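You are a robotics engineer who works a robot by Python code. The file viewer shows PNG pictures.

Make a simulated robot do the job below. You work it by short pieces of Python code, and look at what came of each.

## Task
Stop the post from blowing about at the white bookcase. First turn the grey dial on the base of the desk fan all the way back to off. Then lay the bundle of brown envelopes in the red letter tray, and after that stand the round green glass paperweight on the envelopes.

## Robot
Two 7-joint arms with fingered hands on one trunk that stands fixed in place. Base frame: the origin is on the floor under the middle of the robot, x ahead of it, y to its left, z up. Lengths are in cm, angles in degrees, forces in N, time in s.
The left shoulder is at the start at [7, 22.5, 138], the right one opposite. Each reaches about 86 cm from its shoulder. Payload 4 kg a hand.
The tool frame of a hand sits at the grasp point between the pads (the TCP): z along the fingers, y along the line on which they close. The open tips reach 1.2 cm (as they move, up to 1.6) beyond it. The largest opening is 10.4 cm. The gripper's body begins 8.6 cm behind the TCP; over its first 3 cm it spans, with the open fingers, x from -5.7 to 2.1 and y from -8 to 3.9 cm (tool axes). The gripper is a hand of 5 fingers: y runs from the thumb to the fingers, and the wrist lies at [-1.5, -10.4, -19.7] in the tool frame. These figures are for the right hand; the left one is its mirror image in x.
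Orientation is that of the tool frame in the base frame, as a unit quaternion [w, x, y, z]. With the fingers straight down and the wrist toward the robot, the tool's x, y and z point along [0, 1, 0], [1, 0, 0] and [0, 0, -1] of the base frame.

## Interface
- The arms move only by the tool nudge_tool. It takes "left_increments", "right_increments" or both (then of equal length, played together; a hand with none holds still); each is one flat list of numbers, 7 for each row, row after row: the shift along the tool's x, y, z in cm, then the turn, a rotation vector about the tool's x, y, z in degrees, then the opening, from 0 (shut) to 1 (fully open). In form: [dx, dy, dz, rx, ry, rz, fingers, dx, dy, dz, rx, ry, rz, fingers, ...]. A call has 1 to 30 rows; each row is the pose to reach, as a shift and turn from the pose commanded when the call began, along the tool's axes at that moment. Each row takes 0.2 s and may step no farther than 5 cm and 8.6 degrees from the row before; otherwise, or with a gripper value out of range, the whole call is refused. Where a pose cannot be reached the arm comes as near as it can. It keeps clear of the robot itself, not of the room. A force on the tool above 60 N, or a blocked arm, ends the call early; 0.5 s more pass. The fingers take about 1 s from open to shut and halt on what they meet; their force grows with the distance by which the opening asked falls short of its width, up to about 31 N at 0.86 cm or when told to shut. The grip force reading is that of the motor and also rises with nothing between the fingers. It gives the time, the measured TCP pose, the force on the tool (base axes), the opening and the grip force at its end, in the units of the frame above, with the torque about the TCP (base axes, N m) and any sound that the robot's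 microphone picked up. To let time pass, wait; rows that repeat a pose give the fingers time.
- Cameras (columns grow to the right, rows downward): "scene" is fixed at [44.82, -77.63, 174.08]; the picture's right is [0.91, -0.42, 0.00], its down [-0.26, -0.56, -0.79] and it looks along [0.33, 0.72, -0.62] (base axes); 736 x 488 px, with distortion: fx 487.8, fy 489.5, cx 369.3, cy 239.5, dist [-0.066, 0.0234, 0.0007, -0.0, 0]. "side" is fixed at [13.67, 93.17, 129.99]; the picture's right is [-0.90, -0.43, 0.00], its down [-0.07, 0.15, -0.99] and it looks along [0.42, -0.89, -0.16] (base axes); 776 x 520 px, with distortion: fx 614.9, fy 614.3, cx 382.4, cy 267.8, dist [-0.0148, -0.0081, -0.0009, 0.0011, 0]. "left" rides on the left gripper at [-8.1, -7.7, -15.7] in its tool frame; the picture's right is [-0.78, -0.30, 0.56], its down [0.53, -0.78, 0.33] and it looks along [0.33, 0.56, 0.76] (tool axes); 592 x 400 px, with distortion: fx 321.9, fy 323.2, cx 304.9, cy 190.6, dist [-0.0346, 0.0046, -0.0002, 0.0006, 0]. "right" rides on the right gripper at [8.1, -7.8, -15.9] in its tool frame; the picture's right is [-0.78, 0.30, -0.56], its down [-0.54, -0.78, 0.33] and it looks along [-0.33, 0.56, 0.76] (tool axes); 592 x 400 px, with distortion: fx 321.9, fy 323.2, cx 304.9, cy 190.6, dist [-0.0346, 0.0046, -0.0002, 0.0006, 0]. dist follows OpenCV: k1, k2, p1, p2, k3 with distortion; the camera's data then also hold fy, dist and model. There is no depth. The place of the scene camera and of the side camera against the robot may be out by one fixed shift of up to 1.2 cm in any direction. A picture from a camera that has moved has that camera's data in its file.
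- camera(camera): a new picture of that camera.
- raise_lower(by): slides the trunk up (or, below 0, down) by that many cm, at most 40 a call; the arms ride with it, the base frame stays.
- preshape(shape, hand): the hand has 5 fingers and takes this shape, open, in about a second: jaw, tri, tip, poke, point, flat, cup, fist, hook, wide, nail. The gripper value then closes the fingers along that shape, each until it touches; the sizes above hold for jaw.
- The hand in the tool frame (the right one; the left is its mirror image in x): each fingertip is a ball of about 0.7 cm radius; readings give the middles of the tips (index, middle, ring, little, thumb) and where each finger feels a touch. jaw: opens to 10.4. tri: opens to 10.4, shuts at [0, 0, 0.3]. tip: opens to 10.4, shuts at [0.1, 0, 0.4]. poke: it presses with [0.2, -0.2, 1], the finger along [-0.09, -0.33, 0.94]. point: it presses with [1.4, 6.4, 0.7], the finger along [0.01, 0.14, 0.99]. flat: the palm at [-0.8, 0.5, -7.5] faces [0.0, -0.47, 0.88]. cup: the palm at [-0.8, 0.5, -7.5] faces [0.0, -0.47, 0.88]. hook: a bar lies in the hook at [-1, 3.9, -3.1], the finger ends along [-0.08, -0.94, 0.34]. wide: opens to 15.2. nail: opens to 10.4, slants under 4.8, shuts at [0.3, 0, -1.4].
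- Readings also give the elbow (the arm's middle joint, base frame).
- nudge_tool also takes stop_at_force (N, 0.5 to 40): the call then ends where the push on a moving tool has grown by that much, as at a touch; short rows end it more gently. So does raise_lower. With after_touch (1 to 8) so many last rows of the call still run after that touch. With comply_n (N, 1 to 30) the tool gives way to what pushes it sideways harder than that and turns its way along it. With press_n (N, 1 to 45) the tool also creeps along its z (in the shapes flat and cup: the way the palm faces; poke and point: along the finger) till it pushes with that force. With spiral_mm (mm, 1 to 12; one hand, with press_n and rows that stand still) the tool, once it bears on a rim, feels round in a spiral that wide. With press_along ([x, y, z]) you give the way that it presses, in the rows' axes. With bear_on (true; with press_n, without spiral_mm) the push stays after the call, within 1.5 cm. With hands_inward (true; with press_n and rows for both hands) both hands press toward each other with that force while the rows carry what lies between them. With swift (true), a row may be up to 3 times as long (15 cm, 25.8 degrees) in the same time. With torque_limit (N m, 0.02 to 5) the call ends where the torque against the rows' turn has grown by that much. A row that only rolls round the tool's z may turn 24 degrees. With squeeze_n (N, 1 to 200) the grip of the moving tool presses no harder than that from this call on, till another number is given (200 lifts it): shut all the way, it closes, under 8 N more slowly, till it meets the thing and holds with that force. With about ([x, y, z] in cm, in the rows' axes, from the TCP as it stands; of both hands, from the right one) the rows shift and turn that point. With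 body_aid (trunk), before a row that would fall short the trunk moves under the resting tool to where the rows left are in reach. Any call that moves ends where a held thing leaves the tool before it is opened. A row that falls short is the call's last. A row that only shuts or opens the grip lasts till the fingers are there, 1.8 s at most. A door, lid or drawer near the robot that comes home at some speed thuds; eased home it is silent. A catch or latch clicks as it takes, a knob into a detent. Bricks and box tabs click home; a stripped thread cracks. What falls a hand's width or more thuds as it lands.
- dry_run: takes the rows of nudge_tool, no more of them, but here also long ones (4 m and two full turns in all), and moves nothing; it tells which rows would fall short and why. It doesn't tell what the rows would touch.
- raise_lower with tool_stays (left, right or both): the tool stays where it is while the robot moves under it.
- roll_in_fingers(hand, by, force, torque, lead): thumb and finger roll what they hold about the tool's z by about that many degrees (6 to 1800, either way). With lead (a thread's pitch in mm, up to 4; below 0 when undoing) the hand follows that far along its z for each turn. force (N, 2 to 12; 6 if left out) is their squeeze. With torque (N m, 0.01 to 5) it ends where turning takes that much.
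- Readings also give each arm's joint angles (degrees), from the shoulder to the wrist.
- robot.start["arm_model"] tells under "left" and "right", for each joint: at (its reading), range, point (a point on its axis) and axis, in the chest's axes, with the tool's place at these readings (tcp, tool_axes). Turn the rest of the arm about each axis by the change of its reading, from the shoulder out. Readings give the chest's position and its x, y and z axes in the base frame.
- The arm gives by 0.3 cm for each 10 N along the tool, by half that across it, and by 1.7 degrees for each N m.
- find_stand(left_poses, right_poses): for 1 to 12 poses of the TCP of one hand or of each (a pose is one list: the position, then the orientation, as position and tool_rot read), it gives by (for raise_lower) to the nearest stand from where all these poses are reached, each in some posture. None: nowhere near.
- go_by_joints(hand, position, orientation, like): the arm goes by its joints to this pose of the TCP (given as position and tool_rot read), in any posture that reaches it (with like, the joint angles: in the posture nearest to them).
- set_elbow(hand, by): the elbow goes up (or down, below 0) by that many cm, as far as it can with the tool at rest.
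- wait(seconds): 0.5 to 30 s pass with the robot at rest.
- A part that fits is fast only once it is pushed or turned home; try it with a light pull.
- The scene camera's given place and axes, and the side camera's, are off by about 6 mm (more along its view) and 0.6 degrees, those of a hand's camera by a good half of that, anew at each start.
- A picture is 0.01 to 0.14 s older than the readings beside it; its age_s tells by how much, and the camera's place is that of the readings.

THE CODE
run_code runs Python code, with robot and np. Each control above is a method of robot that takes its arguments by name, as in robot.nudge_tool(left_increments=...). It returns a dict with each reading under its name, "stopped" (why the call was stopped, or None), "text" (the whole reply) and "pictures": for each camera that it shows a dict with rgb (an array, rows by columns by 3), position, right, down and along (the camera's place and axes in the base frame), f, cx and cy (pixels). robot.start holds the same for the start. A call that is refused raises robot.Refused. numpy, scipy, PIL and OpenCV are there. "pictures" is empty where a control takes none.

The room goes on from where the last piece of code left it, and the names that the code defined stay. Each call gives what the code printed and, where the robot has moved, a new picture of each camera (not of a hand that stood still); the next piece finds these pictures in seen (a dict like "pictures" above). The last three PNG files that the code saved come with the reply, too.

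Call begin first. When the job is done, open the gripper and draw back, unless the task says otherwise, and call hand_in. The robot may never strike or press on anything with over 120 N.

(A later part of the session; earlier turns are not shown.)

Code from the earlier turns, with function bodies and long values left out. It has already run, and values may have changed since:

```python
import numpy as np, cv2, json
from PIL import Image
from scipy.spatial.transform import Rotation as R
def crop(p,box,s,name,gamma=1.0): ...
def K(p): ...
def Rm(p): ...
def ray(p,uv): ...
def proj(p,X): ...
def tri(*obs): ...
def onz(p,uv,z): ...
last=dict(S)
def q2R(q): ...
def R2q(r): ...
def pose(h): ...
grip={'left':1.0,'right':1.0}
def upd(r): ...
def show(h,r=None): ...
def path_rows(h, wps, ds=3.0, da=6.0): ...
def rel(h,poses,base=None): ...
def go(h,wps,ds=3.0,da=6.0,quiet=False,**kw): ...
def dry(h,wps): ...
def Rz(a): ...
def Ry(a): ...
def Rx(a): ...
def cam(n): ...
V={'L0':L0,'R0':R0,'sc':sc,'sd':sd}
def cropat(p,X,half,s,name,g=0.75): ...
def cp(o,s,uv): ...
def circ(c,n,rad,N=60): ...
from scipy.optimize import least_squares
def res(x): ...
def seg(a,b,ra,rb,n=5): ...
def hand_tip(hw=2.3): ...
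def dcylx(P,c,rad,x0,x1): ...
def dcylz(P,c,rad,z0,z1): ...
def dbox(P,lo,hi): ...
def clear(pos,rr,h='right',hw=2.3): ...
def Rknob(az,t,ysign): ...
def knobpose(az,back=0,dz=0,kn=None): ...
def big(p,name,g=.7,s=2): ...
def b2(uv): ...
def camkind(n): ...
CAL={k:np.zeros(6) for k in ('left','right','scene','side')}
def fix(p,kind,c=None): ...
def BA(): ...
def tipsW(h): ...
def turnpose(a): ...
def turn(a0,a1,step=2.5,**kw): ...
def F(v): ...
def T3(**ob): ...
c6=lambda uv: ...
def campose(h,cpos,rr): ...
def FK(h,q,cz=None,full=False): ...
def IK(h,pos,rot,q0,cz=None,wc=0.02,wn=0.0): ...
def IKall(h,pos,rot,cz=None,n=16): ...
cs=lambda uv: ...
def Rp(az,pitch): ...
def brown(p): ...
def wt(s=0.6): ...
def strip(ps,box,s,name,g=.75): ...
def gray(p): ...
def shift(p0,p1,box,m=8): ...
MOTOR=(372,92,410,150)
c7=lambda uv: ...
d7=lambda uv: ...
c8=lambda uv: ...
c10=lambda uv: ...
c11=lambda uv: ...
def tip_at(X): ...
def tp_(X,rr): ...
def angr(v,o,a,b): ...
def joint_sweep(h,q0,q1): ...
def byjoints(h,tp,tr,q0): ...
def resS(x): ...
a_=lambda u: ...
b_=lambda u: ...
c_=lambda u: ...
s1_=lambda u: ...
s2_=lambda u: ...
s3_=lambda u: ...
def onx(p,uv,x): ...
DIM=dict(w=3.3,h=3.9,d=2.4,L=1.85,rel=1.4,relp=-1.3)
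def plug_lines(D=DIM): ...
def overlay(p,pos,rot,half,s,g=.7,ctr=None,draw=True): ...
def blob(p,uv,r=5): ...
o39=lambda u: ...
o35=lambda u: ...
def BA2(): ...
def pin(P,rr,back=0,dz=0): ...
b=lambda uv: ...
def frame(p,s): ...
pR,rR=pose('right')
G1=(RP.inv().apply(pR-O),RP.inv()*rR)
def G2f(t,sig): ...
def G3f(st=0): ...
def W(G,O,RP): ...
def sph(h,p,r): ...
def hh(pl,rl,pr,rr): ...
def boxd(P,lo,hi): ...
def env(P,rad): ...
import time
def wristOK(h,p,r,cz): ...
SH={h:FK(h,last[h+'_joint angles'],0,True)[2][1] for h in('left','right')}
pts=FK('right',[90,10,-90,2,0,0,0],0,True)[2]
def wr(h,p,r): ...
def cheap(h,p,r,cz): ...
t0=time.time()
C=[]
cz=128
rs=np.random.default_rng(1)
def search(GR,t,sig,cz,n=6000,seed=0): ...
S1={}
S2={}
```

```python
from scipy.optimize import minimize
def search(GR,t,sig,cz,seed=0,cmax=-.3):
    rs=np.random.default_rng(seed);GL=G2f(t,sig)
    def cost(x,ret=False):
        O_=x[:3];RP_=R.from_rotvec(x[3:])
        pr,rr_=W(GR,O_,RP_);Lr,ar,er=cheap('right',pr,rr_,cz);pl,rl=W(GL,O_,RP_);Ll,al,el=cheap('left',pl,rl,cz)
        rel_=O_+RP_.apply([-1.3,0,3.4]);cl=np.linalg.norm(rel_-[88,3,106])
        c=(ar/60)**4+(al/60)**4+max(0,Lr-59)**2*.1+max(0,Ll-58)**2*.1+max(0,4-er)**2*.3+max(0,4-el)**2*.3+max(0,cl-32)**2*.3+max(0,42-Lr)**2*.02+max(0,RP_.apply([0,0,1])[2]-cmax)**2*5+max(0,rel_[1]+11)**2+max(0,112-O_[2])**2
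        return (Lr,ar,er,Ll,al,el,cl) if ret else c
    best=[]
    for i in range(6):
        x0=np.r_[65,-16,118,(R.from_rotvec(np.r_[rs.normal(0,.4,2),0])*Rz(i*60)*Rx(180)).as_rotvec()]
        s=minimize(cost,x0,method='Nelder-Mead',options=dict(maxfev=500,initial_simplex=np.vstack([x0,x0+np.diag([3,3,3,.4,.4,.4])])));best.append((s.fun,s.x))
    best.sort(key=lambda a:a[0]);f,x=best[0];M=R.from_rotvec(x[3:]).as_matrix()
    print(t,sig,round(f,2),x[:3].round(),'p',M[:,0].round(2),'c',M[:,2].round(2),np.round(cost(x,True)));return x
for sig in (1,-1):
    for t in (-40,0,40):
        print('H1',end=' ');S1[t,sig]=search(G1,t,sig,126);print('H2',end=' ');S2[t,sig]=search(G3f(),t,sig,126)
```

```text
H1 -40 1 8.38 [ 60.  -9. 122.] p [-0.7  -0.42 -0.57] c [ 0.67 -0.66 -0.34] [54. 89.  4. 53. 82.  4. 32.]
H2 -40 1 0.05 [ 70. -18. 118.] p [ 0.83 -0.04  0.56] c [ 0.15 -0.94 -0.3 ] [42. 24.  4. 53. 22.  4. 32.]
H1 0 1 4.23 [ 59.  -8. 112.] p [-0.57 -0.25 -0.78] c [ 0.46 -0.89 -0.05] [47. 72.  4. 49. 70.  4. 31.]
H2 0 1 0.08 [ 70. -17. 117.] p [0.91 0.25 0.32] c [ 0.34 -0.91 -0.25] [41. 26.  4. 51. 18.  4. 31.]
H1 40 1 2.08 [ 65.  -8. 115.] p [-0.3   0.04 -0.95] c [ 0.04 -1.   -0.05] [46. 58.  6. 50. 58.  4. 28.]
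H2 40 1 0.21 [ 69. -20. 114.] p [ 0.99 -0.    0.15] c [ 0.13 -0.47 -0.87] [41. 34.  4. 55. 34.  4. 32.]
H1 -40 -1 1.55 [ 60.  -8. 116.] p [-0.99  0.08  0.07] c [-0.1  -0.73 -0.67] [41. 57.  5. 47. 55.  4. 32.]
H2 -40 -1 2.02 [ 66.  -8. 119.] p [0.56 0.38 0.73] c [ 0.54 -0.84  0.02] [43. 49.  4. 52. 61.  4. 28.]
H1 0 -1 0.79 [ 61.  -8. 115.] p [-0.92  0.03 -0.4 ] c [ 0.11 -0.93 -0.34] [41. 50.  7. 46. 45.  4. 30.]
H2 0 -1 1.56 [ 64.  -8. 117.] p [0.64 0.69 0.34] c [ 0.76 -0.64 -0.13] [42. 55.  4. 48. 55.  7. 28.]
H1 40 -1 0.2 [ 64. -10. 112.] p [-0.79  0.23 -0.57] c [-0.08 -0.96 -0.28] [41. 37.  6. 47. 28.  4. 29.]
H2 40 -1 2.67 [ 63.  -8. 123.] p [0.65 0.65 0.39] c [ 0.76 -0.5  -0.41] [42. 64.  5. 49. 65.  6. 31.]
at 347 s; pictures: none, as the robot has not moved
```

```python
from scipy.spatial.transform import Slerp
def track(h,q,wps,cz,n=8,verbose=True):
    q=np.array(q,float);p0,r0=FK(h,q,cz);worst=(99,0);emin=99
    for p1,r1 in wps:
        sl=Slerp([0,1],R.concatenate([r0,r1]))
        for t in np.linspace(0,1,n+1)[1:]:
            p=p0+(np.array(p1)-p0)*t;r=sl(t);q,e,m=IK(h,p,r,q,cz,wn=0.0005)
            worst=(min(worst[0],m),max(worst[1],e));emin=min(emin,env(*sph(h,p,r)).min())
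        p0,r0=np.array(p1),r1
        if verbose: print('   ',h,q.round(),'margin',round(m),'err',round(e,2),'elbow',FK(h,q,cz,True)[2][3].round())
    print('    worst',np.round(worst,2),'env',round(emin,1));return q
def PL(O,p,c):
    p=np.array(p,float);c=np.array(c,float);return np.array(O,float),frame(p,np.cross(c,p))
cz=126
H1=PL([63,-10,116],[-.92,.1,-.4],[.05,-.93,-.36]);H2=PL([65,-10,119],[.6,.75,.25],[.72,-.48,-.45])
for t in (0,15):
  GL=G2f(t,-1);print('t',t)
  q=track('right',last['right_joint angles'],[(np.array([70,-18,118.]),rR),W(G1,*H1)],cz)
  print('  left H1');o=IKall('left',*W(GL,*H1),cz,n=10)
  for q,e,m in o:
    a,b=W(GL,*H1),W(GL,*H2);mid=(a[0]+b[0])/2,Rp(-55,85)
    track('left',q,[mid,b],cz)
print('right H2');o=IKall('right',*W(G3f(),*H2),cz,n=10)
for q,e,m in o: track('right',q,[(np.array([72,-18,122.]),Rknob(10,88,1)),(np.array([88,-16,122.]),Rknob(-8,88,1))],124)
```

```text
t 0
    right [ 69.  44. -57. 101.  43. -50. -37.] margin 43 err 0.0 elbow [ 31. -44. 118.]
    right [ 32.  36. -22. 105.  55. -29.  44.] margin 39 err 0.0 elbow [ 23. -41. 104.]
    worst [39.27  0.  ] env 6.1
  left H1
   [  65.   26.  -67.   88. -120.   13. -116.] 0.0 margin 44 elbow [ 35.  35. 114.]
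   [ 66.  26. -67.  88.  60. -13.  65.] 0.0 margin 49 elbow [ 35.  35. 114.]
   [ 49.  14. -40.  88.  64. -31.  39.] 0.0 margin 37 elbow [ 32.  29. 106.]
    left [  48.   17.  -55.   82. -147.  -23. -164.] margin 8 err 0.0 elbow [ 32.  30. 105.]
    left [ 125.   10. -134.   82. -158.  -23. -165.] margin 6 err 0.0 elbow [ 35.  27. 144.]
    worst [6.08 0.  ] env 2.7
    left [ 48.  17. -55.  82.  33.  23.  17.] margin 40 err 0.0 elbow [ 32.  30. 105.]
    left [ 89.  20. -77.  82. -79.  45.  79.] margin 43 err 0.0 elbow [ 39.  32. 126.]
    worst [39.17  0.  ] env 2.7
    left [ 50.  18. -58.  82.  38.  24.  13.] margin 41 err 0.0 elbow [ 32.  31. 106.]
    left [ 89.  20. -77.  82. -79.  44.  79.] margin 43 err 0.0 elbow [ 39.  32. 126.]
    worst [40.2  0. ] env 2.7
t 15
    right [ 69.  44. -57. 101.  43. -50. -37.] margin 43 err 0.0 elbow [ 31. -44. 118.]
    right [ 32.  36. -22. 105.  55. -29.  44.] margin 39 err 0.0 elbow [ 23. -41. 104.]
    worst [39.27  0.  ] env 6.1
  left H1
   [ 64.  22. -59.  93.  42. -35.  70.] 0.0 margin 45 elbow [ 35.  34. 113.]
   [ 118.   15. -136.   93.  -35.  -25. -152.] 0.0 margin 11 elbow [ 36.  30. 140.]
   [ 77.  27. -77.  93.  37. -26.  91.] 0.0 margin 50 elbow [ 37.  36. 120.]
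    left [ 44.  14. -49.  82.  17.  21.  28.] margin 37 err 0.0 elbow [ 31.  29. 104.]
    left [ 82.  24. -76.  88. -77.  31.  64.] margin 47 err 0.0 elbow [ 38.  34. 122.]
    worst [36.19  0.  ] env 2.8
    left [ 103.    5. -147.   77.  -62.  -80. -172.] margin 0 err 1.97 elbow [ 39.  24. 132.]
    left [ 118.   17. -124.   86. -164.  -16. -172.] margin 0 err 2.77 elbow [ 36.  30. 140.]
    worst [0.   4.46] env 2.8
    left [ 44.  14. -48.  82.  16.  21.  29.] margin 37 err 0.0 elbow [ 31.  29. 104.]
    left [ 82.  24. -76.  88. -77.  31.  64.] margin 47 err 0.0 elbow [ 38.  34. 122.]
    worst [36.03  0.  ] env 2.8
right H2
   [ 119.   44. -139.   93. -150.  -33.   96.] 0.0 margin 8 elbow [ 29. -45. 137.]
   [ 75.  53. -74.  93. 134. -38. 152.] 0.0 margin 20 elbow [ 28. -48. 121.]
   [-59. 138.  36.  93.  36.  35. -88.] 0.0 margin 7 elbow [ 29. -44. 138.]
   [ 52.  42. -37.  93. -74.  55. -14.] 0.0 margin 51 elbow [ 28. -44. 112.]
    right [ 112.   50. -123.   89. -122.  -19.  136.] margin 24 err 0.0 elbow [ 28. -47. 132.]
    right [ 100.   22. -116.   48. -110.  -11.  133.] margin 31 err 0.01 elbow [ 38. -33. 129.]
    worst [1.022e+01 1.000e-02] env -1.4
    right [ 62.  49. -60.  89. 164. -13. 172.] margin 0 err 5.67 elbow [ 28. -46. 114.]
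    right [ 77.  21. -65.  45. 164.  -8. 172.] margin 0 err 3.58 elbow [ 38. -32. 118.]
    worst [0.   5.67] env -1.4
    right [-57. 137.  38.  89.  78.  29. -54.] margin 9 err 0.0 elbow [ 29. -44. 136.]
    right [-66. 147.  51.  72. 107.  13. -78.] margin 0 err 7.22 elbow [ 34. -39. 134.]
    worst [0.   7.22] env -1.4
    right [ 69.  50. -59.  89. -62.  20.  51.] margin 55 err 0.0 elbow [ 28. -47. 117.]
    right [ 82.  23. -69.  48. -73.  12.  57.] margin 46 err 0.0 elbow [ 38. -34. 120.]
    worst [45.82  0.  ] env -1.4
at 347 s; pictures: none, as the robot has not moved
```

```python
H1=PL([63,-13,115.5],[-.92,.1,-.4],[.05,-.93,-.36])
r=upd(robot.raise_lower(by=4));show('right',r)
pR,rR=pose('right');tp,tr=W(G1,*H1)
sl=Slerp([0,1],R.concatenate([rR,tr]))
wp=[(np.array([73,-20,115.5]),sl(.15),0.0),(np.array([68,-18,115.]),sl(.5),0.0)]
d=dry('right',wp)
if 'every row' in d['text'] and not r['stopped']:
    r=go('right',wp,ds=1.0,da=3,squeeze_n=10)
    w=wt(0.5);print(w['right_grip_width'],w['right_gripper_force'],w['right_touch'])
    V['R46']=cam('right');V['sc20']=cam('scene');V['sd20']=cam('side')
    c=pose('right')[0]
    big(V['R46'],'a.png');cropat(V['sc20'],c+[4,3,-3],90,5,'b.png');cropat(V['sd20'],c,90,5,'c.png')
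```

```text
right t 348.6 pos [ 80.15 -21.17 115.68] F [-0.2, 0.2, -0.5] T [0.0, -0.03, -0.03] w 0.87 gf 9.8 stop None
    right_touch: [[0.15, 0.49, 0.39], -, -, -, [-0.04, -0.59, 0.46]]
every row is in reach
right fingertips at the last pose, as now bent (base frame): [[68.5, -17.2, 115.4], [64.8, -20.2, 119.6], [65.4, -21.8, 120.3], [65.8, -22.9, 120.8], [67.4, -18.4, 114.4]]
right t 353.9 pos [ 67.9  -17.91 115.06] F [0.5, 0.1, -0.9] T [-0.06, -0.03, -0.04] w 0.9 gf 9.8 stop None
    right_touch: [[0.18, 0.61, 0.49], -, -, -, [-0.02, -0.66, 0.59]]
   err [-0.1   0.09  0.06] 0.2 J [88.3, 56.7, -87.6, 97.7, 66.1, -16.8, 13.7] elbow [27.0, -49.05, 123.86]
  wait t 354.4 R [0.95, 0.54, -1.03] [-0.1, 0.0, -0.05] L [-0.45, -0.17, -0.05] []
0.9 10.5 [[0.13, 0.62, 0.42], None, None, None, [-0.06, -0.67, 0.58]]
b.png origin 270 186 scale 5
c.png origin 284 149 scale 5
at 354 s; pictures: scene, right, left, side, a.png, b.png, c.png
```

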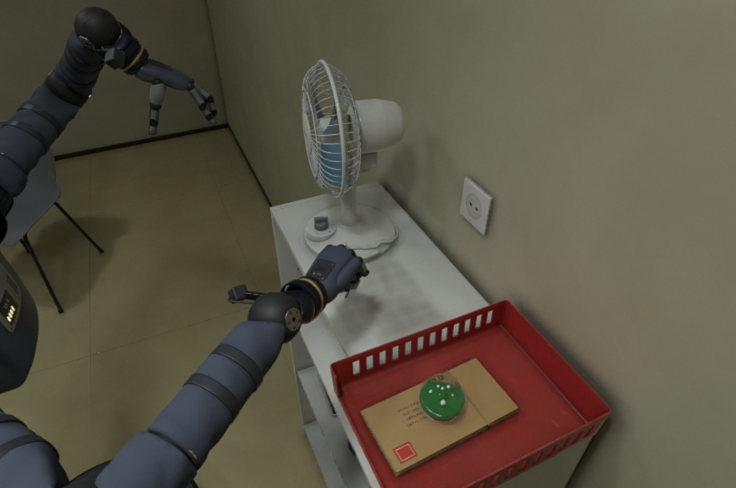

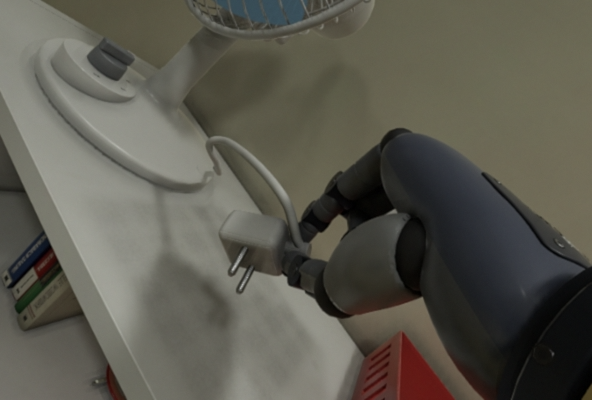

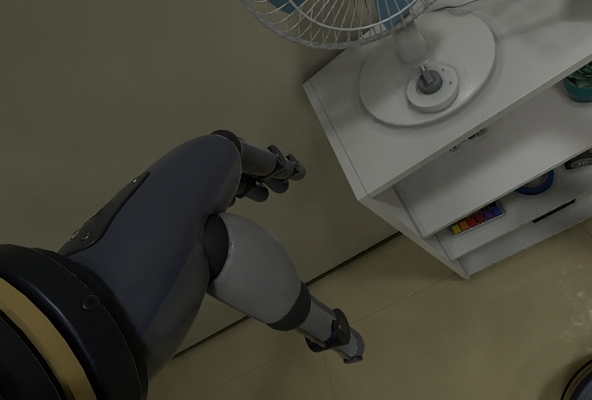

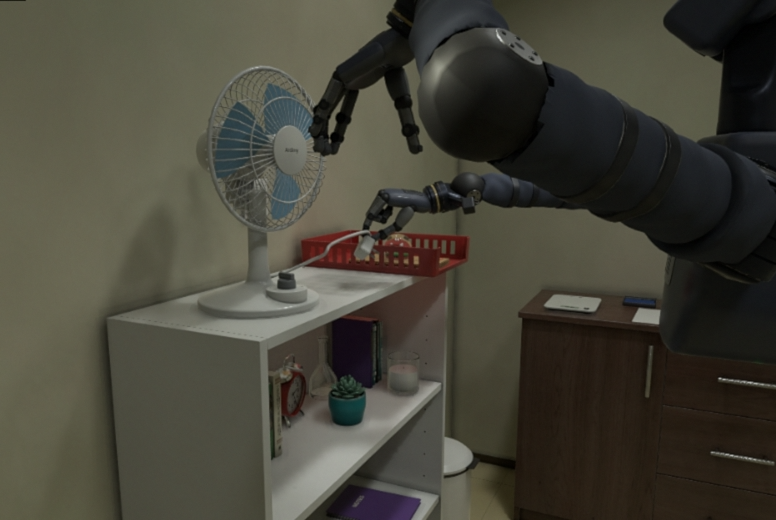

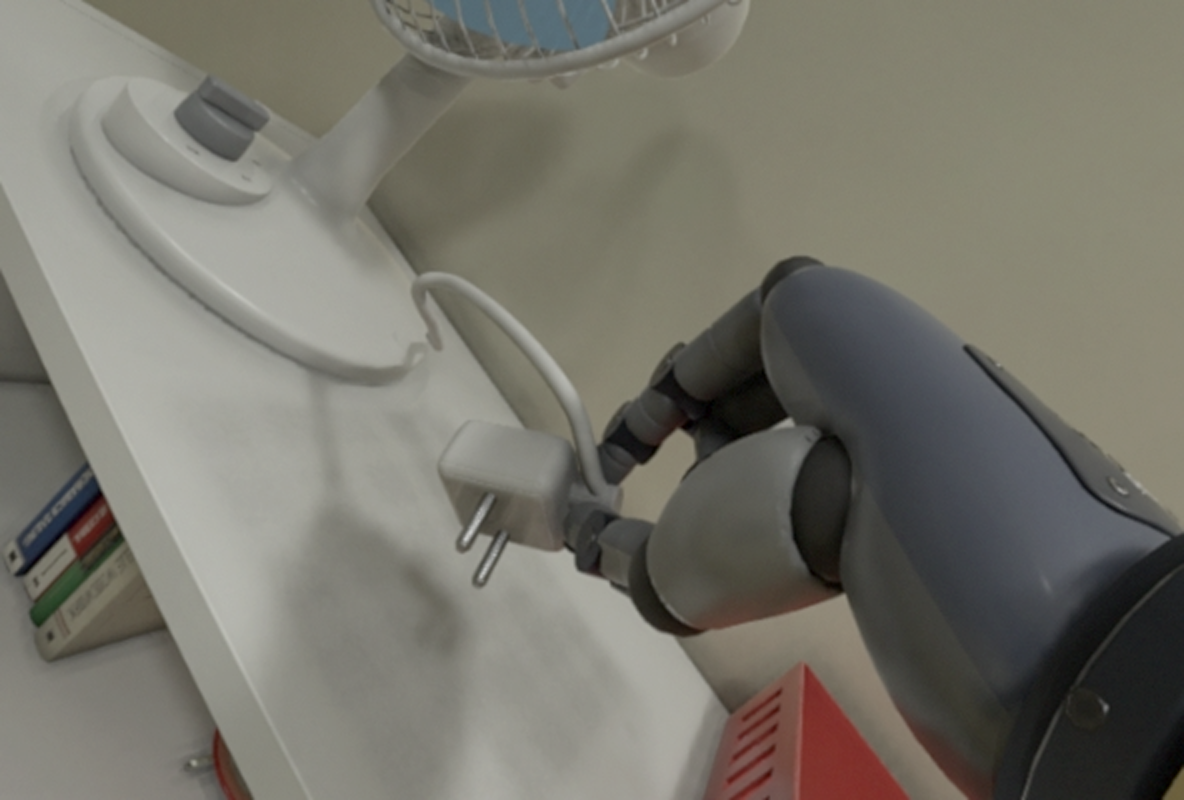

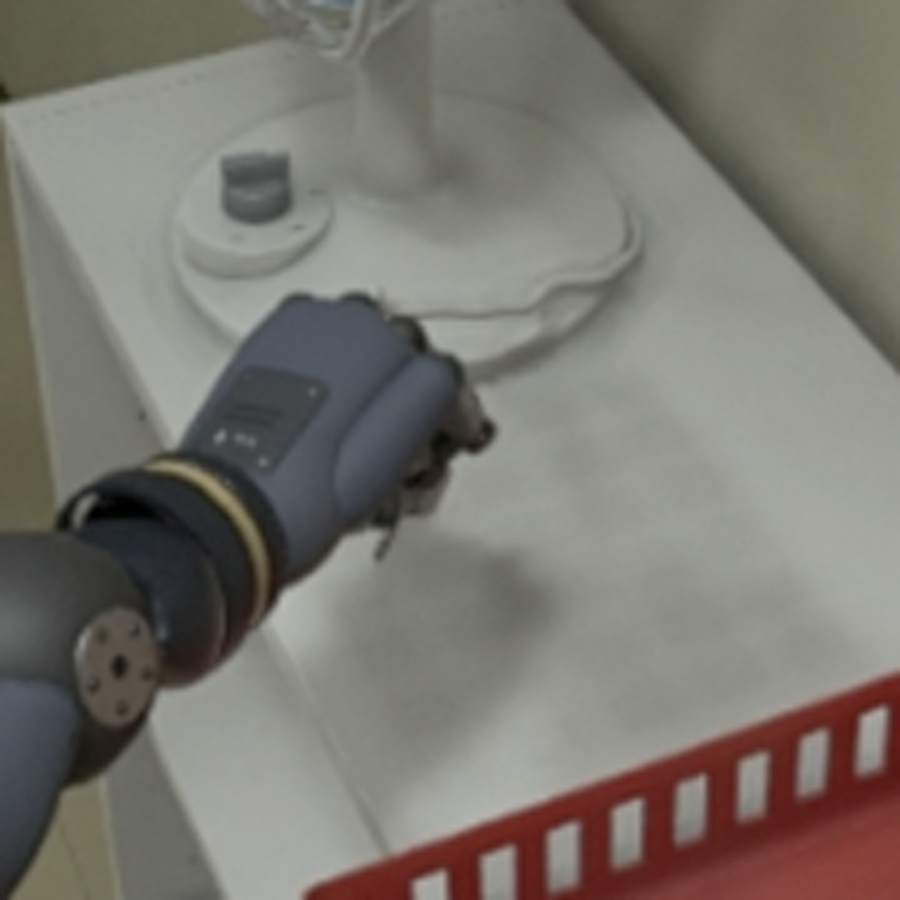

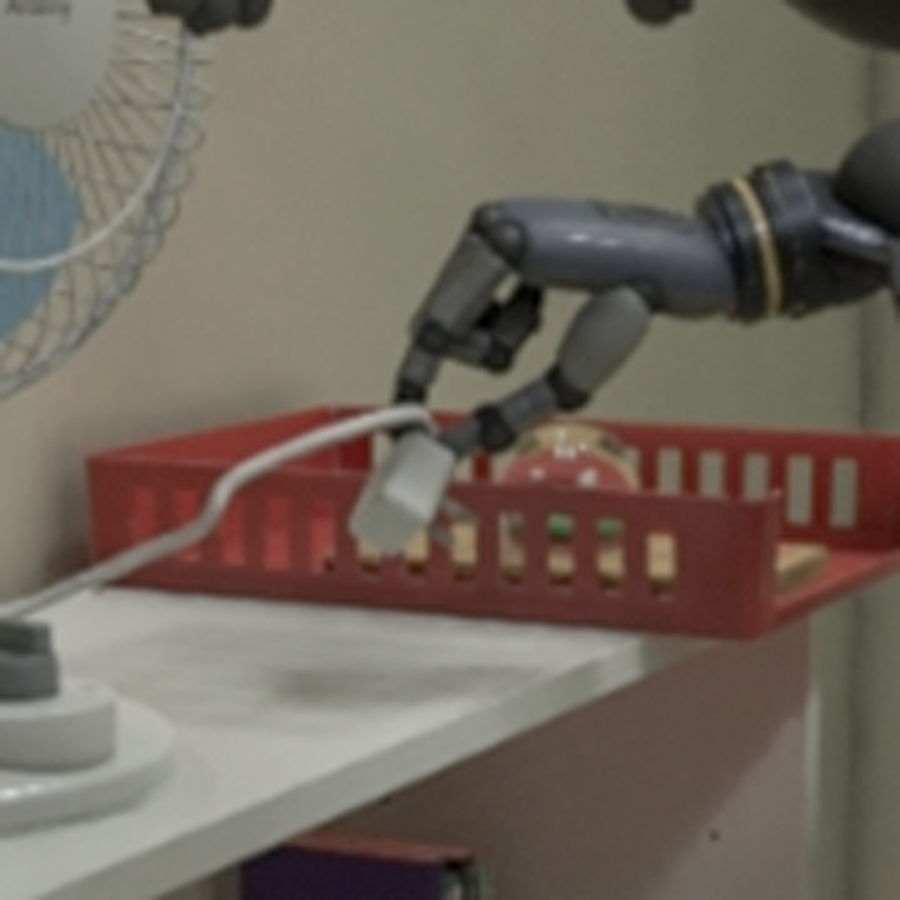

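```python
H1=PL([65,-12,114],[-.9,-.22,-.38],[.33,-.88,-.3])
tp,tr=W(G1,*H1);print(tp,tr.as_matrix().round(2))
pl,rl=W(G2f(0,-1),*H1);print('env L',env(*sph('left',pl,rl)).round(1),'env R',env(*sph('right',tp,tr)).round(1))
wp=[(tp,tr,0.0)]
d=dry('right',wp)
if 'every row' in d['text']:
    r=go('right',wp,ds=1.0,da=3,squeeze_n=10)
    w=wt(0.5);print(w['right_grip_width'],w['right_gripper_force'],w['right_touch'])
    V['R47']=cam('right');V['sc21']=cam('scene');V['sd21']=cam('side')
    c=pose('right')[0]
    big(V['R47'],'a.png');cropat(V['sd21'],c,50,9,'c.png')
    print(shift(V['sc16'],V['sc21'],MOTOR))
IKall('left',pl,rl,n=10);print(last['left_joint angles'])
```

```text
[ 67.16562818 -14.45900137 114.01633447] [[-0.5   0.86  0.13]
 [ 0.46  0.14  0.88]
 [ 0.73  0.5  -0.47]]
env L [ 3.4  7.4 19.2 28.4  1.5] env R [12.4  7.7  1.6 11.1  8.6]
every row is in reach
right fingertips at the last pose, as now bent (base frame): [[68.0, -13.8, 114.5], [66.5, -19.9, 116.1], [67.2, -21.2, 115.1], [67.7, -22.2, 114.4], [66.3, -14.3, 113.5]]
right t 359.2 pos [ 67.2  -14.3  114.16] F [0.2, 0.5, -0.7] T [-0.06, 0.01, -0.02] w 0.91 gf 10.0 stop None
    right_touch: [[0.17, 0.68, 0.44], -, -, -, [-0.02, -0.68, 0.56]]
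   err [0.03 0.16 0.14] 0.4 J [62.6, 48.7, -60.3, 81.6, 140.1, -26.0, -21.7] elbow [27.78, -46.19, 114.5]
  wait t 359.7 R [0.77, 0.42, -1.35] [-0.08, 0.05, 0.01] L [0.2, 0.01, -0.35] []
0.91 10.0 [[0.22, 0.58, 0.46], None, None, None, [0.02, -0.7, 0.58]]
c.png origin 319 196 scale 9
[0. 0.]
   [ 47.  11. -46.  93.   8. -32.  93.] 0.0 margin 34 elbow [ 32.  27. 103.]
   [ 108.   13. -131.   93.  -23.  -46. -155.] 0.0 margin 16 elbow [ 38.  28. 133.]
[115.7, 51.8, -70.0, 108.7, -93.1, 102.6, -124.6]
at 360 s; pictures: scene, right, side, a.png, c.png
```

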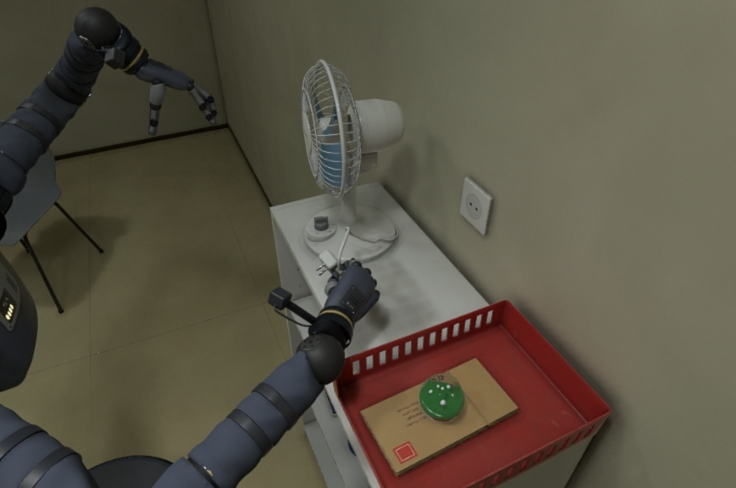

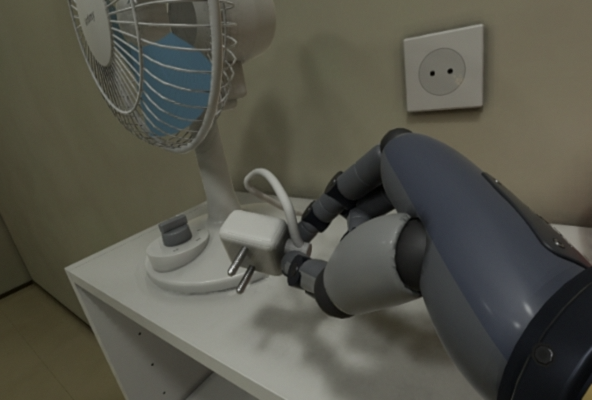

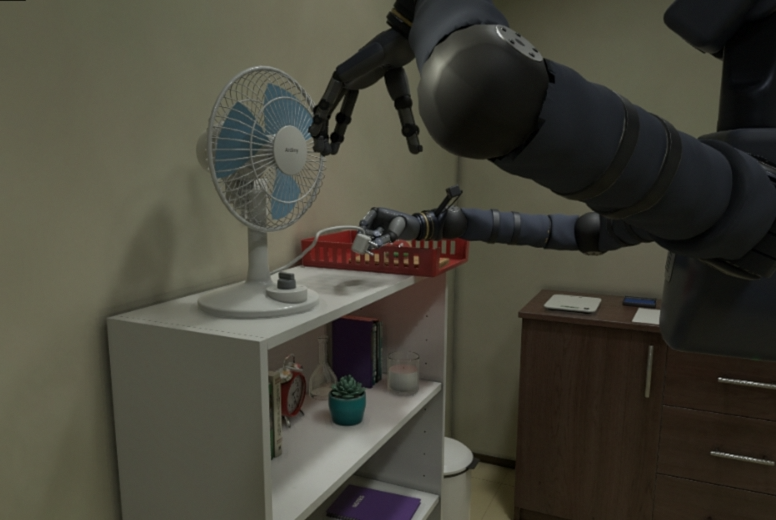

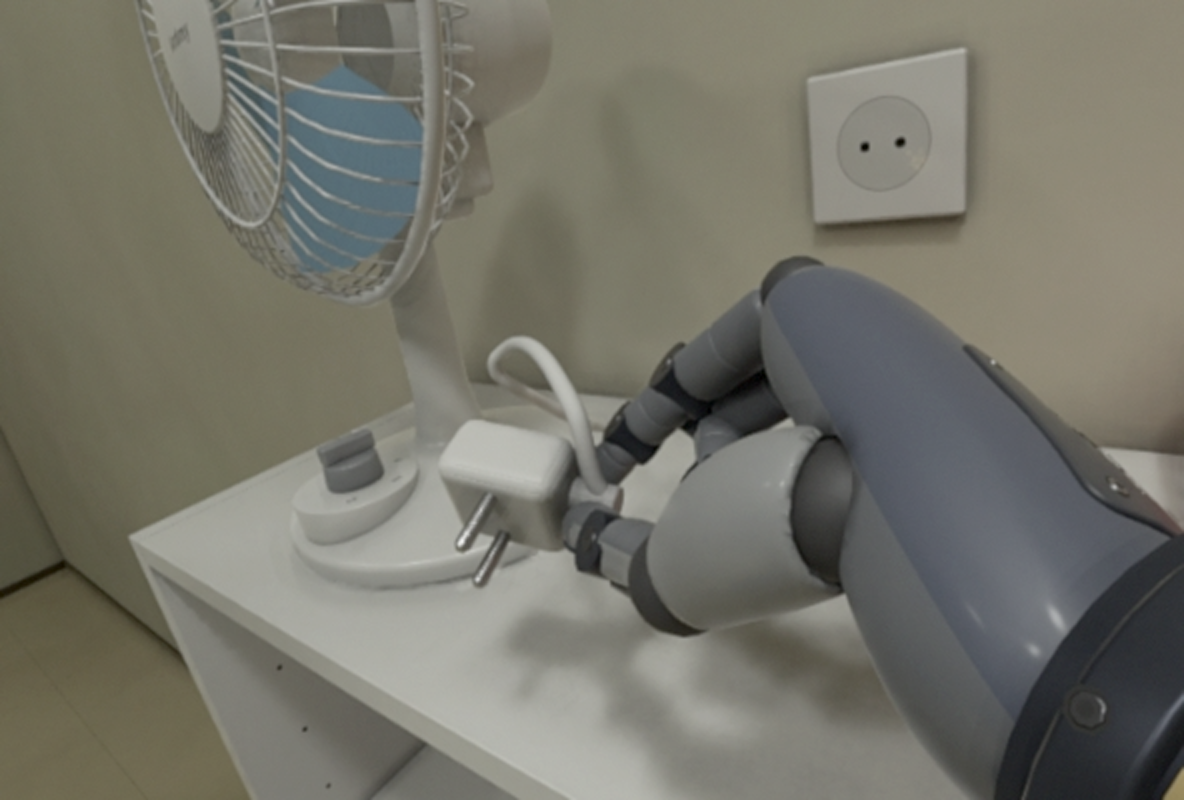

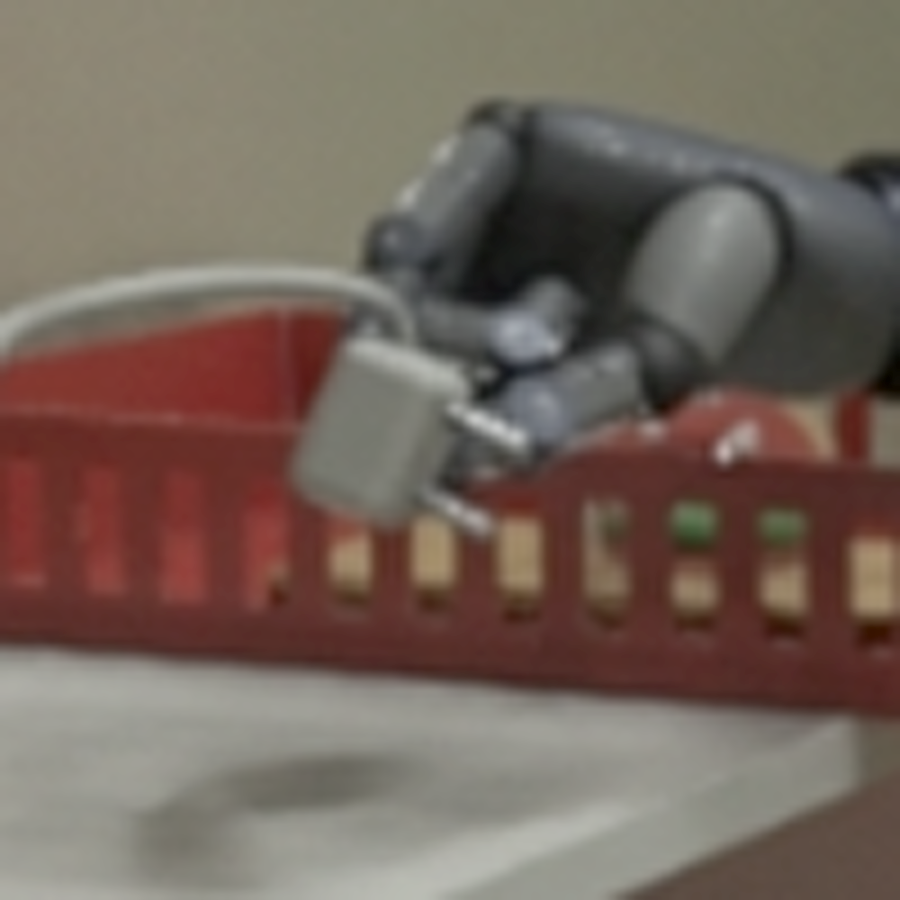

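```python
r=upd(robot.preshape(shape='tip',hand='left'));grip['left']=1.0
print(last['left_position'],last['right_position'])
pl,rl=W(G2f(0,-1),*H1)
def sweep_env(h,q0,q1,n=21):
    out=[]
    for t in np.linspace(0,1,n):
        q=np.array(q0)+(np.array(q1)-np.array(q0))*t;p,r,pts=FK(h,q,None,True);P,rad=sph(h,p,r)
        out.append(np.r_[p,env(np.vstack([P,pts[3:]]),np.r_[rad,6,5,5,5]).min(),P[:,0].min()])
    out=np.array(out);print(out[::4].round(),'min env',out[:,3].min().round(1))
for tp in ([50,8,120],[46,12,122]):
    q,e,m=IK('left',np.array(tp,float),rl,np.array([47,11,-46,93,8,-32,93.]));print(q.round(),e,m);sweep_env('left',last['left_joint angles'],q)
```

```text
[47.9, 21.97, 131.57] [67.2, -14.32, 114.18]
[ 21.  33. -14. 136.  36. -49.  75.] 0.00249615004488061 7.6828171802832514
[[ 48.  22. 132.  21.  37.]
 [ 41.   3. 131.  23.  39.]
 [ 37.  -2. 141.  21.  34.]
 [ 44.   3. 145.  24.  38.]
 [ 51.   7. 135.  18.  35.]
 [ 50.   8. 120.  18.  34.]] min env 17.1
[ 15.  41.  -2. 143.  46. -49.  76.] 0.005347294453290609 0.5993546969199883
[[ 48.  22. 132.  21.  37.]
 [ 40.   4. 132.  24.  38.]
 [ 35.   1. 143.  23.  33.]
 [ 42.   6. 146.  27.  36.]
 [ 48.  11. 136.  22.  31.]
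 [ 46.  12. 122.  22.  30.]] min env 20.8
at 361 s; pictures: scene, side
```

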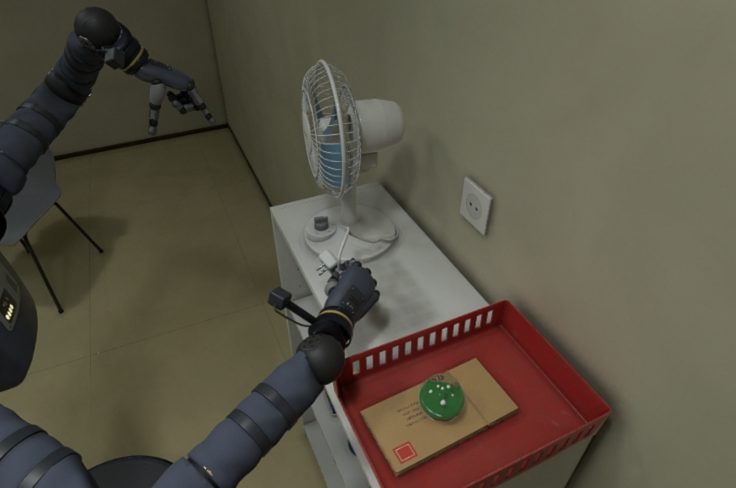

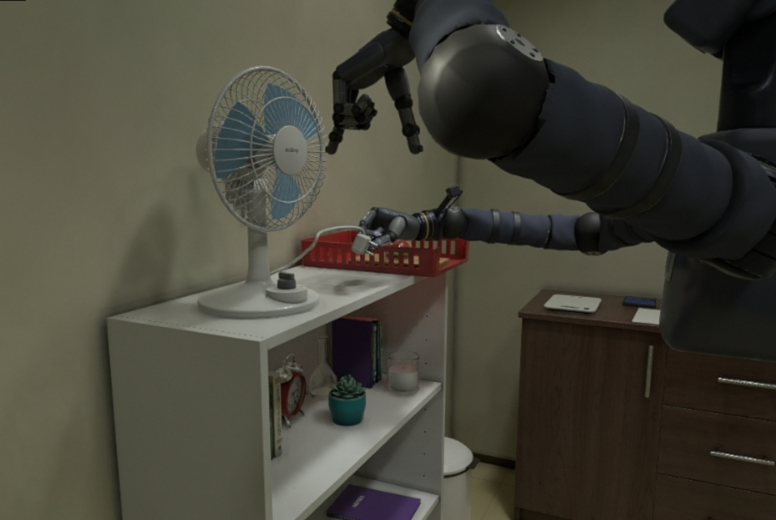

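```python
tp=[54,4,120.]
q,e,m=IK('left',np.array(tp),rl,np.array([30,25,-25,120,30,-45,80.]));print(q.round(),e,m);sweep_env('left',last['left_joint angles'],q)
ok=byjoints('left',tp,rl,q)
print(pose('right')[0],last['right_grip_width'],last['chest position'])
if ok:
    pre=pl-rl.apply([0,0,6.5]);wp=[(pre,rl,0.45)]
    d=dry('left',wp)
    if 'every row' in d['text']:
        r=go('left',wp,ds=1.5)
        V['L50']=cam('left');V['R48']=cam('right');V['sc22']=cam('scene');V['sd22']=cam('side')
        print(pose('right')[0],last['right_grip_width'],last['chest position'])
        pR,rR=pose('right');RPn=rR*G1[1].inv();On=pR-RPn.apply(G1[0]);print(On)
        Image.fromarray(overlay(F('L50'),On,RPn,50,9)).save('a.png');Image.fromarray(overlay(F('R48'),On,RPn,60,8)).save('b.png');Image.fromarray(overlay(F('sc22'),On,RPn,40,11)).save('c.png')
```

```text
[ 30.  28. -24. 128.  29. -48.  78.] 0.000953515155891345 15.844232823591796
[[ 48.  22. 132.  21.  37.]
 [ 42.   3. 131.  22.  40.]
 [ 39.  -3. 141.  19.  36.]
 [ 46.  -0. 144.  22.  40.]
 [ 54.   3. 135.  14.  37.]
 [ 54.   4. 120.  13.  38.]] min env 13.0
like [ 30.  28. -24. 128.  29. -48.  78.] 0.0 16
sweep min [ 38.  -3. 120.] max [ 55.  22. 145.]
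left t 366.8 pos [ 53.88   3.99 119.99] F [0.2, 0.0, -0.7] T [0.0, 0.01, -0.01] w 10.43 gf 0.0 stop None
    right_touch: [[0.15, 0.65, 0.51], -, -, -, [-0.01, -0.69, 0.68]]
[96.2, 55.2, -104.7, 128.6, -14.7, -39.0, 166.1] [27.36, 48.56, 125.94]
[ 67.21 -14.33 114.19] 0.91 [0.11, 0.08, 124.3]
every row is in reach
left fingertips at the last pose, as now bent (base frame): [[68.7, -3.6, 119.0], [61.7, -0.2, 117.3], [61.6, 1.1, 116.1], [61.6, 2.1, 115.2], [58.1, -6.1, 114.5]]
left t 369.1 pos [ 63.37  -4.55 116.77] F [1.2, -0.1, -0.4] T [-0.05, -0.02, 0.0] w 4.95 gf 0.1 stop None
    right_touch: [[0.23, 0.62, 0.51], -, -, -, [0.02, -0.62, 0.62]]
   err [ 0.04  0.07 -0.09] 0.2 J [75.0, 34.4, -83.2, 103.9, -9.3, -33.4, 147.8] elbow [34.39, 39.21, 117.06]
[ 67.23 -14.35 114.17] 0.91 [0.1, 0.05, 124.48]
[ 65.05949746 -11.89532817 114.14987733]
origin (321, 227) scale 9
origin (186, 196) scale 8
origin (284, 226) scale 11
at 369 s; pictures: scene, left, side, a.png, b.png, c.png
```

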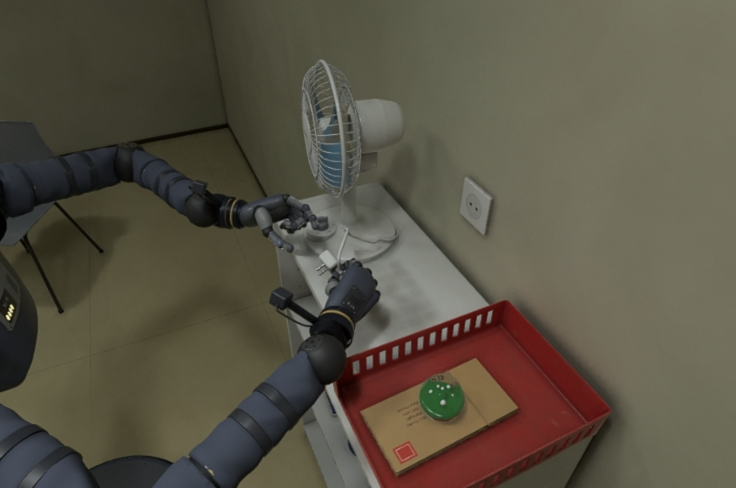

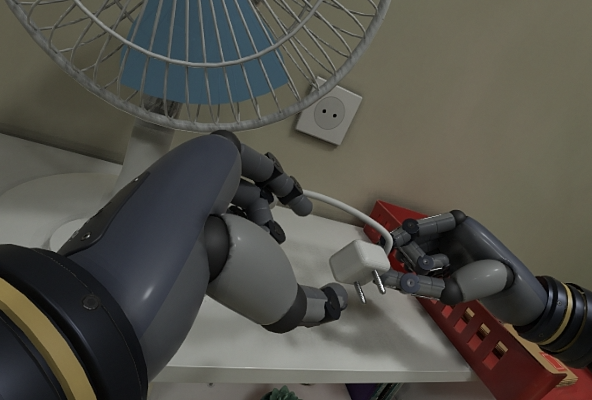

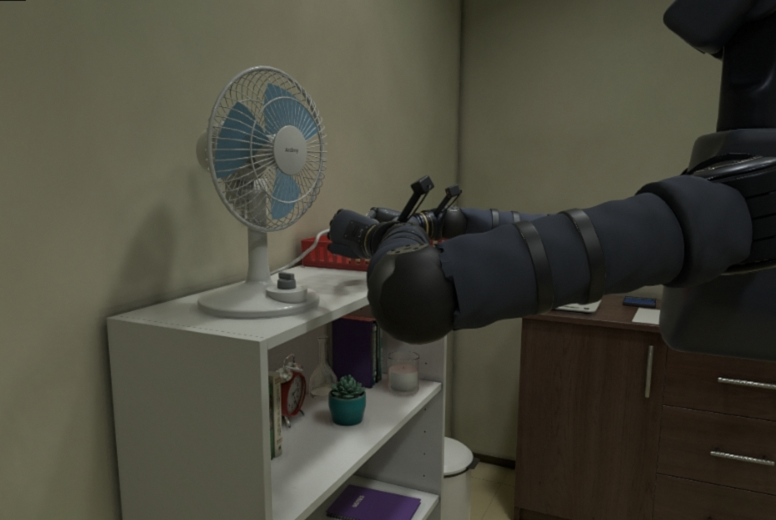

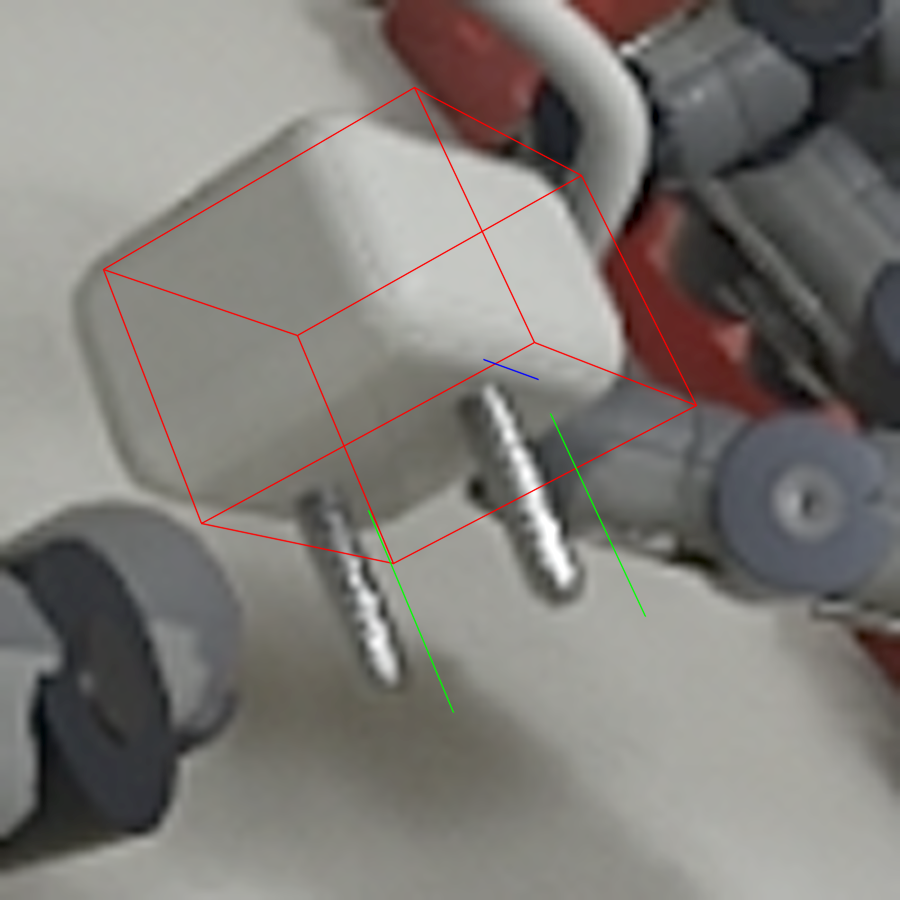

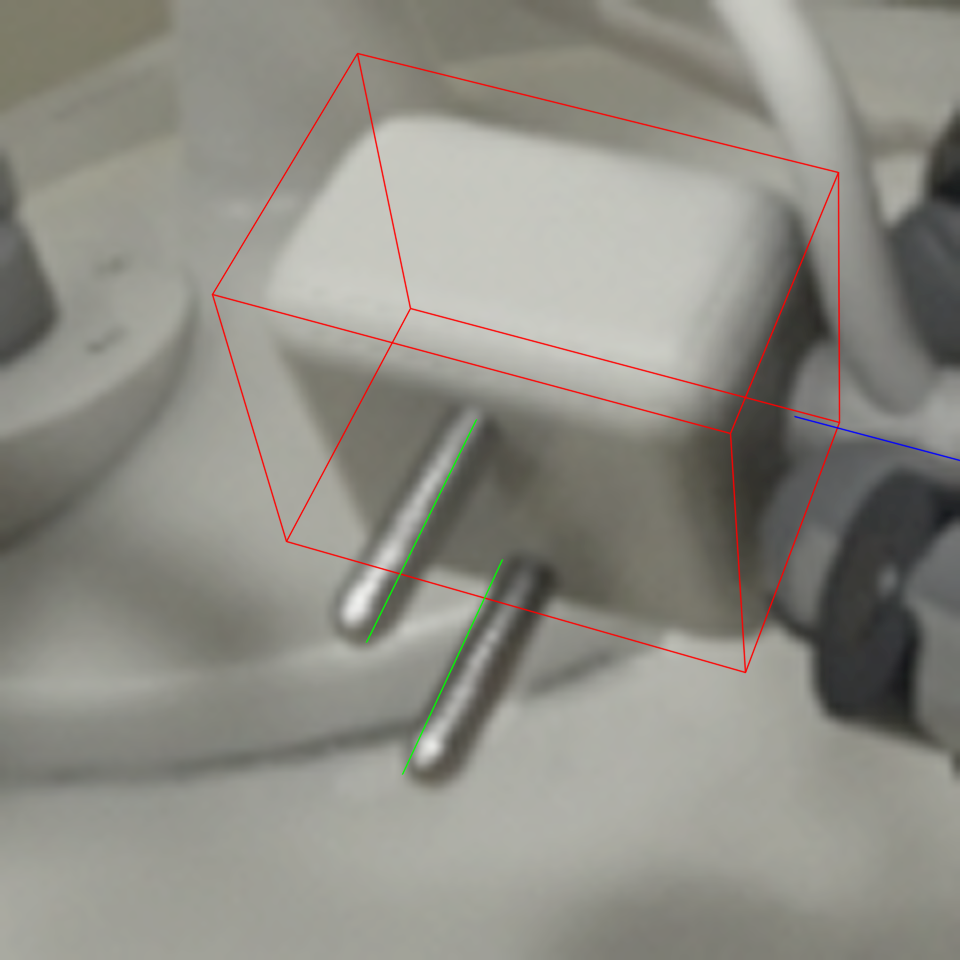

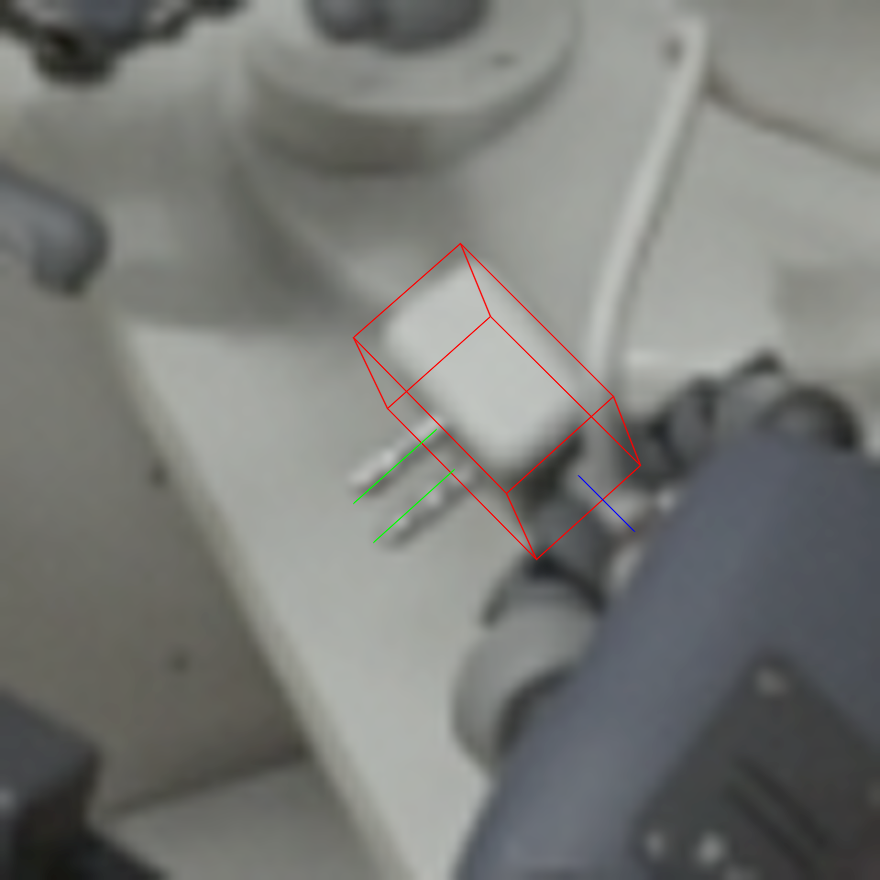

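```python
def fitplug(obs,O0,R0,wts=None,Lp=None):
    # obs: {view:(origin,scale,{'bA':uv,...})}
    def model(k,L): return np.array([0 if k[0]=='b' else L,-.95 if k[1]=='A' else .95,0])
    def res(x):
        O_=O0+x[:3];R_=R.from_rotvec(x[3:6])*R0;out=[]
        for v,(o,s,pts) in obs.items():
            for k,uv in pts.items(): out+=list((proj(F(v),O_+R_.apply(model(k,Lp or x[6])))[0]-cp(o,s,uv))*(wts or {}).get(v,1))
        return np.array(out)
    s=least_squares(res,np.r_[np.zeros(6),1.9]);x=s.x;print('shift',x[:3].round(2),'rot',np.degrees(x[3:6]).round(1),'L',x[6].round(2),'res',s.fun.round(1))
    return O0+x[:3],R.from_rotvec(x[3:6])*R0
obs={'L50':((321,227),9,dict(bA=(485,402),tA=(565,602),bB=(318,503),tB=(397,692))),
     'R48':((186,196),8,dict(bA=(477,420),tA=(350,640),bB=(530,572),tB=(425,783))),
     'sc22':((284,226),11,dict(bA=(440,425),tA=(348,487),bB=(470,480),tB=(383,545)))}
O1,RP1=fitplug(obs,On,RPn);print(O1,RP1.as_matrix().round(2))
DIM.update(w=3.0,h=3.7,d=2.3,L=1.9)
Image.fromarray(overlay(F('L50'),O1,RP1,50,9)).save('a.png');Image.fromarray(overlay(F('R48'),O1,RP1,60,8)).save('b.png');Image.fromarray(overlay(F('sc22'),O1,RP1,40,11)).save('c.png')
print(CAL)
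```

```text
shift [ 0.34  0.28 -0.31] rot [-7.4 -0.4 -6.5] L 1.86 res [-0.4  0.6  0.4  0.8  0.2  0.6 -0.   1.7 -0.4  0.1  0.1 -0.8  0.5 -0.6
 -0.2 -1.1  0.5 -0.3  0.9  0.4  0.3 -0.6  0.5 -0.3]
[ 65.40377716 -11.61897189 113.84095004] [[-0.92  0.31  0.24]
 [-0.17  0.25 -0.95]
 [-0.36 -0.92 -0.18]]
origin (314, 227) scale 9
origin (188, 197) scale 8
origin (285, 226) scale 11
{'left': array([-0.14459482, -0.0933327 , -1.18108993, -0.25342664, -0.05883046,
        0.12198081]), 'right': array([ 0.04997112,  0.14845076, -0.14747533, -0.00155452,  0.10388742,
       -0.22885451]), 'scene': array([-0.52229875,  0.42805301,  0.12434224,  0.088132  , -0.20995865,
       -0.15684402]), 'side': array([ 0.72776863,  0.2750347 ,  0.73949192, -0.30421184,  0.06187943,
        0.0240024 ])}
at 369 s; pictures: a.png, b.png, c.png
```

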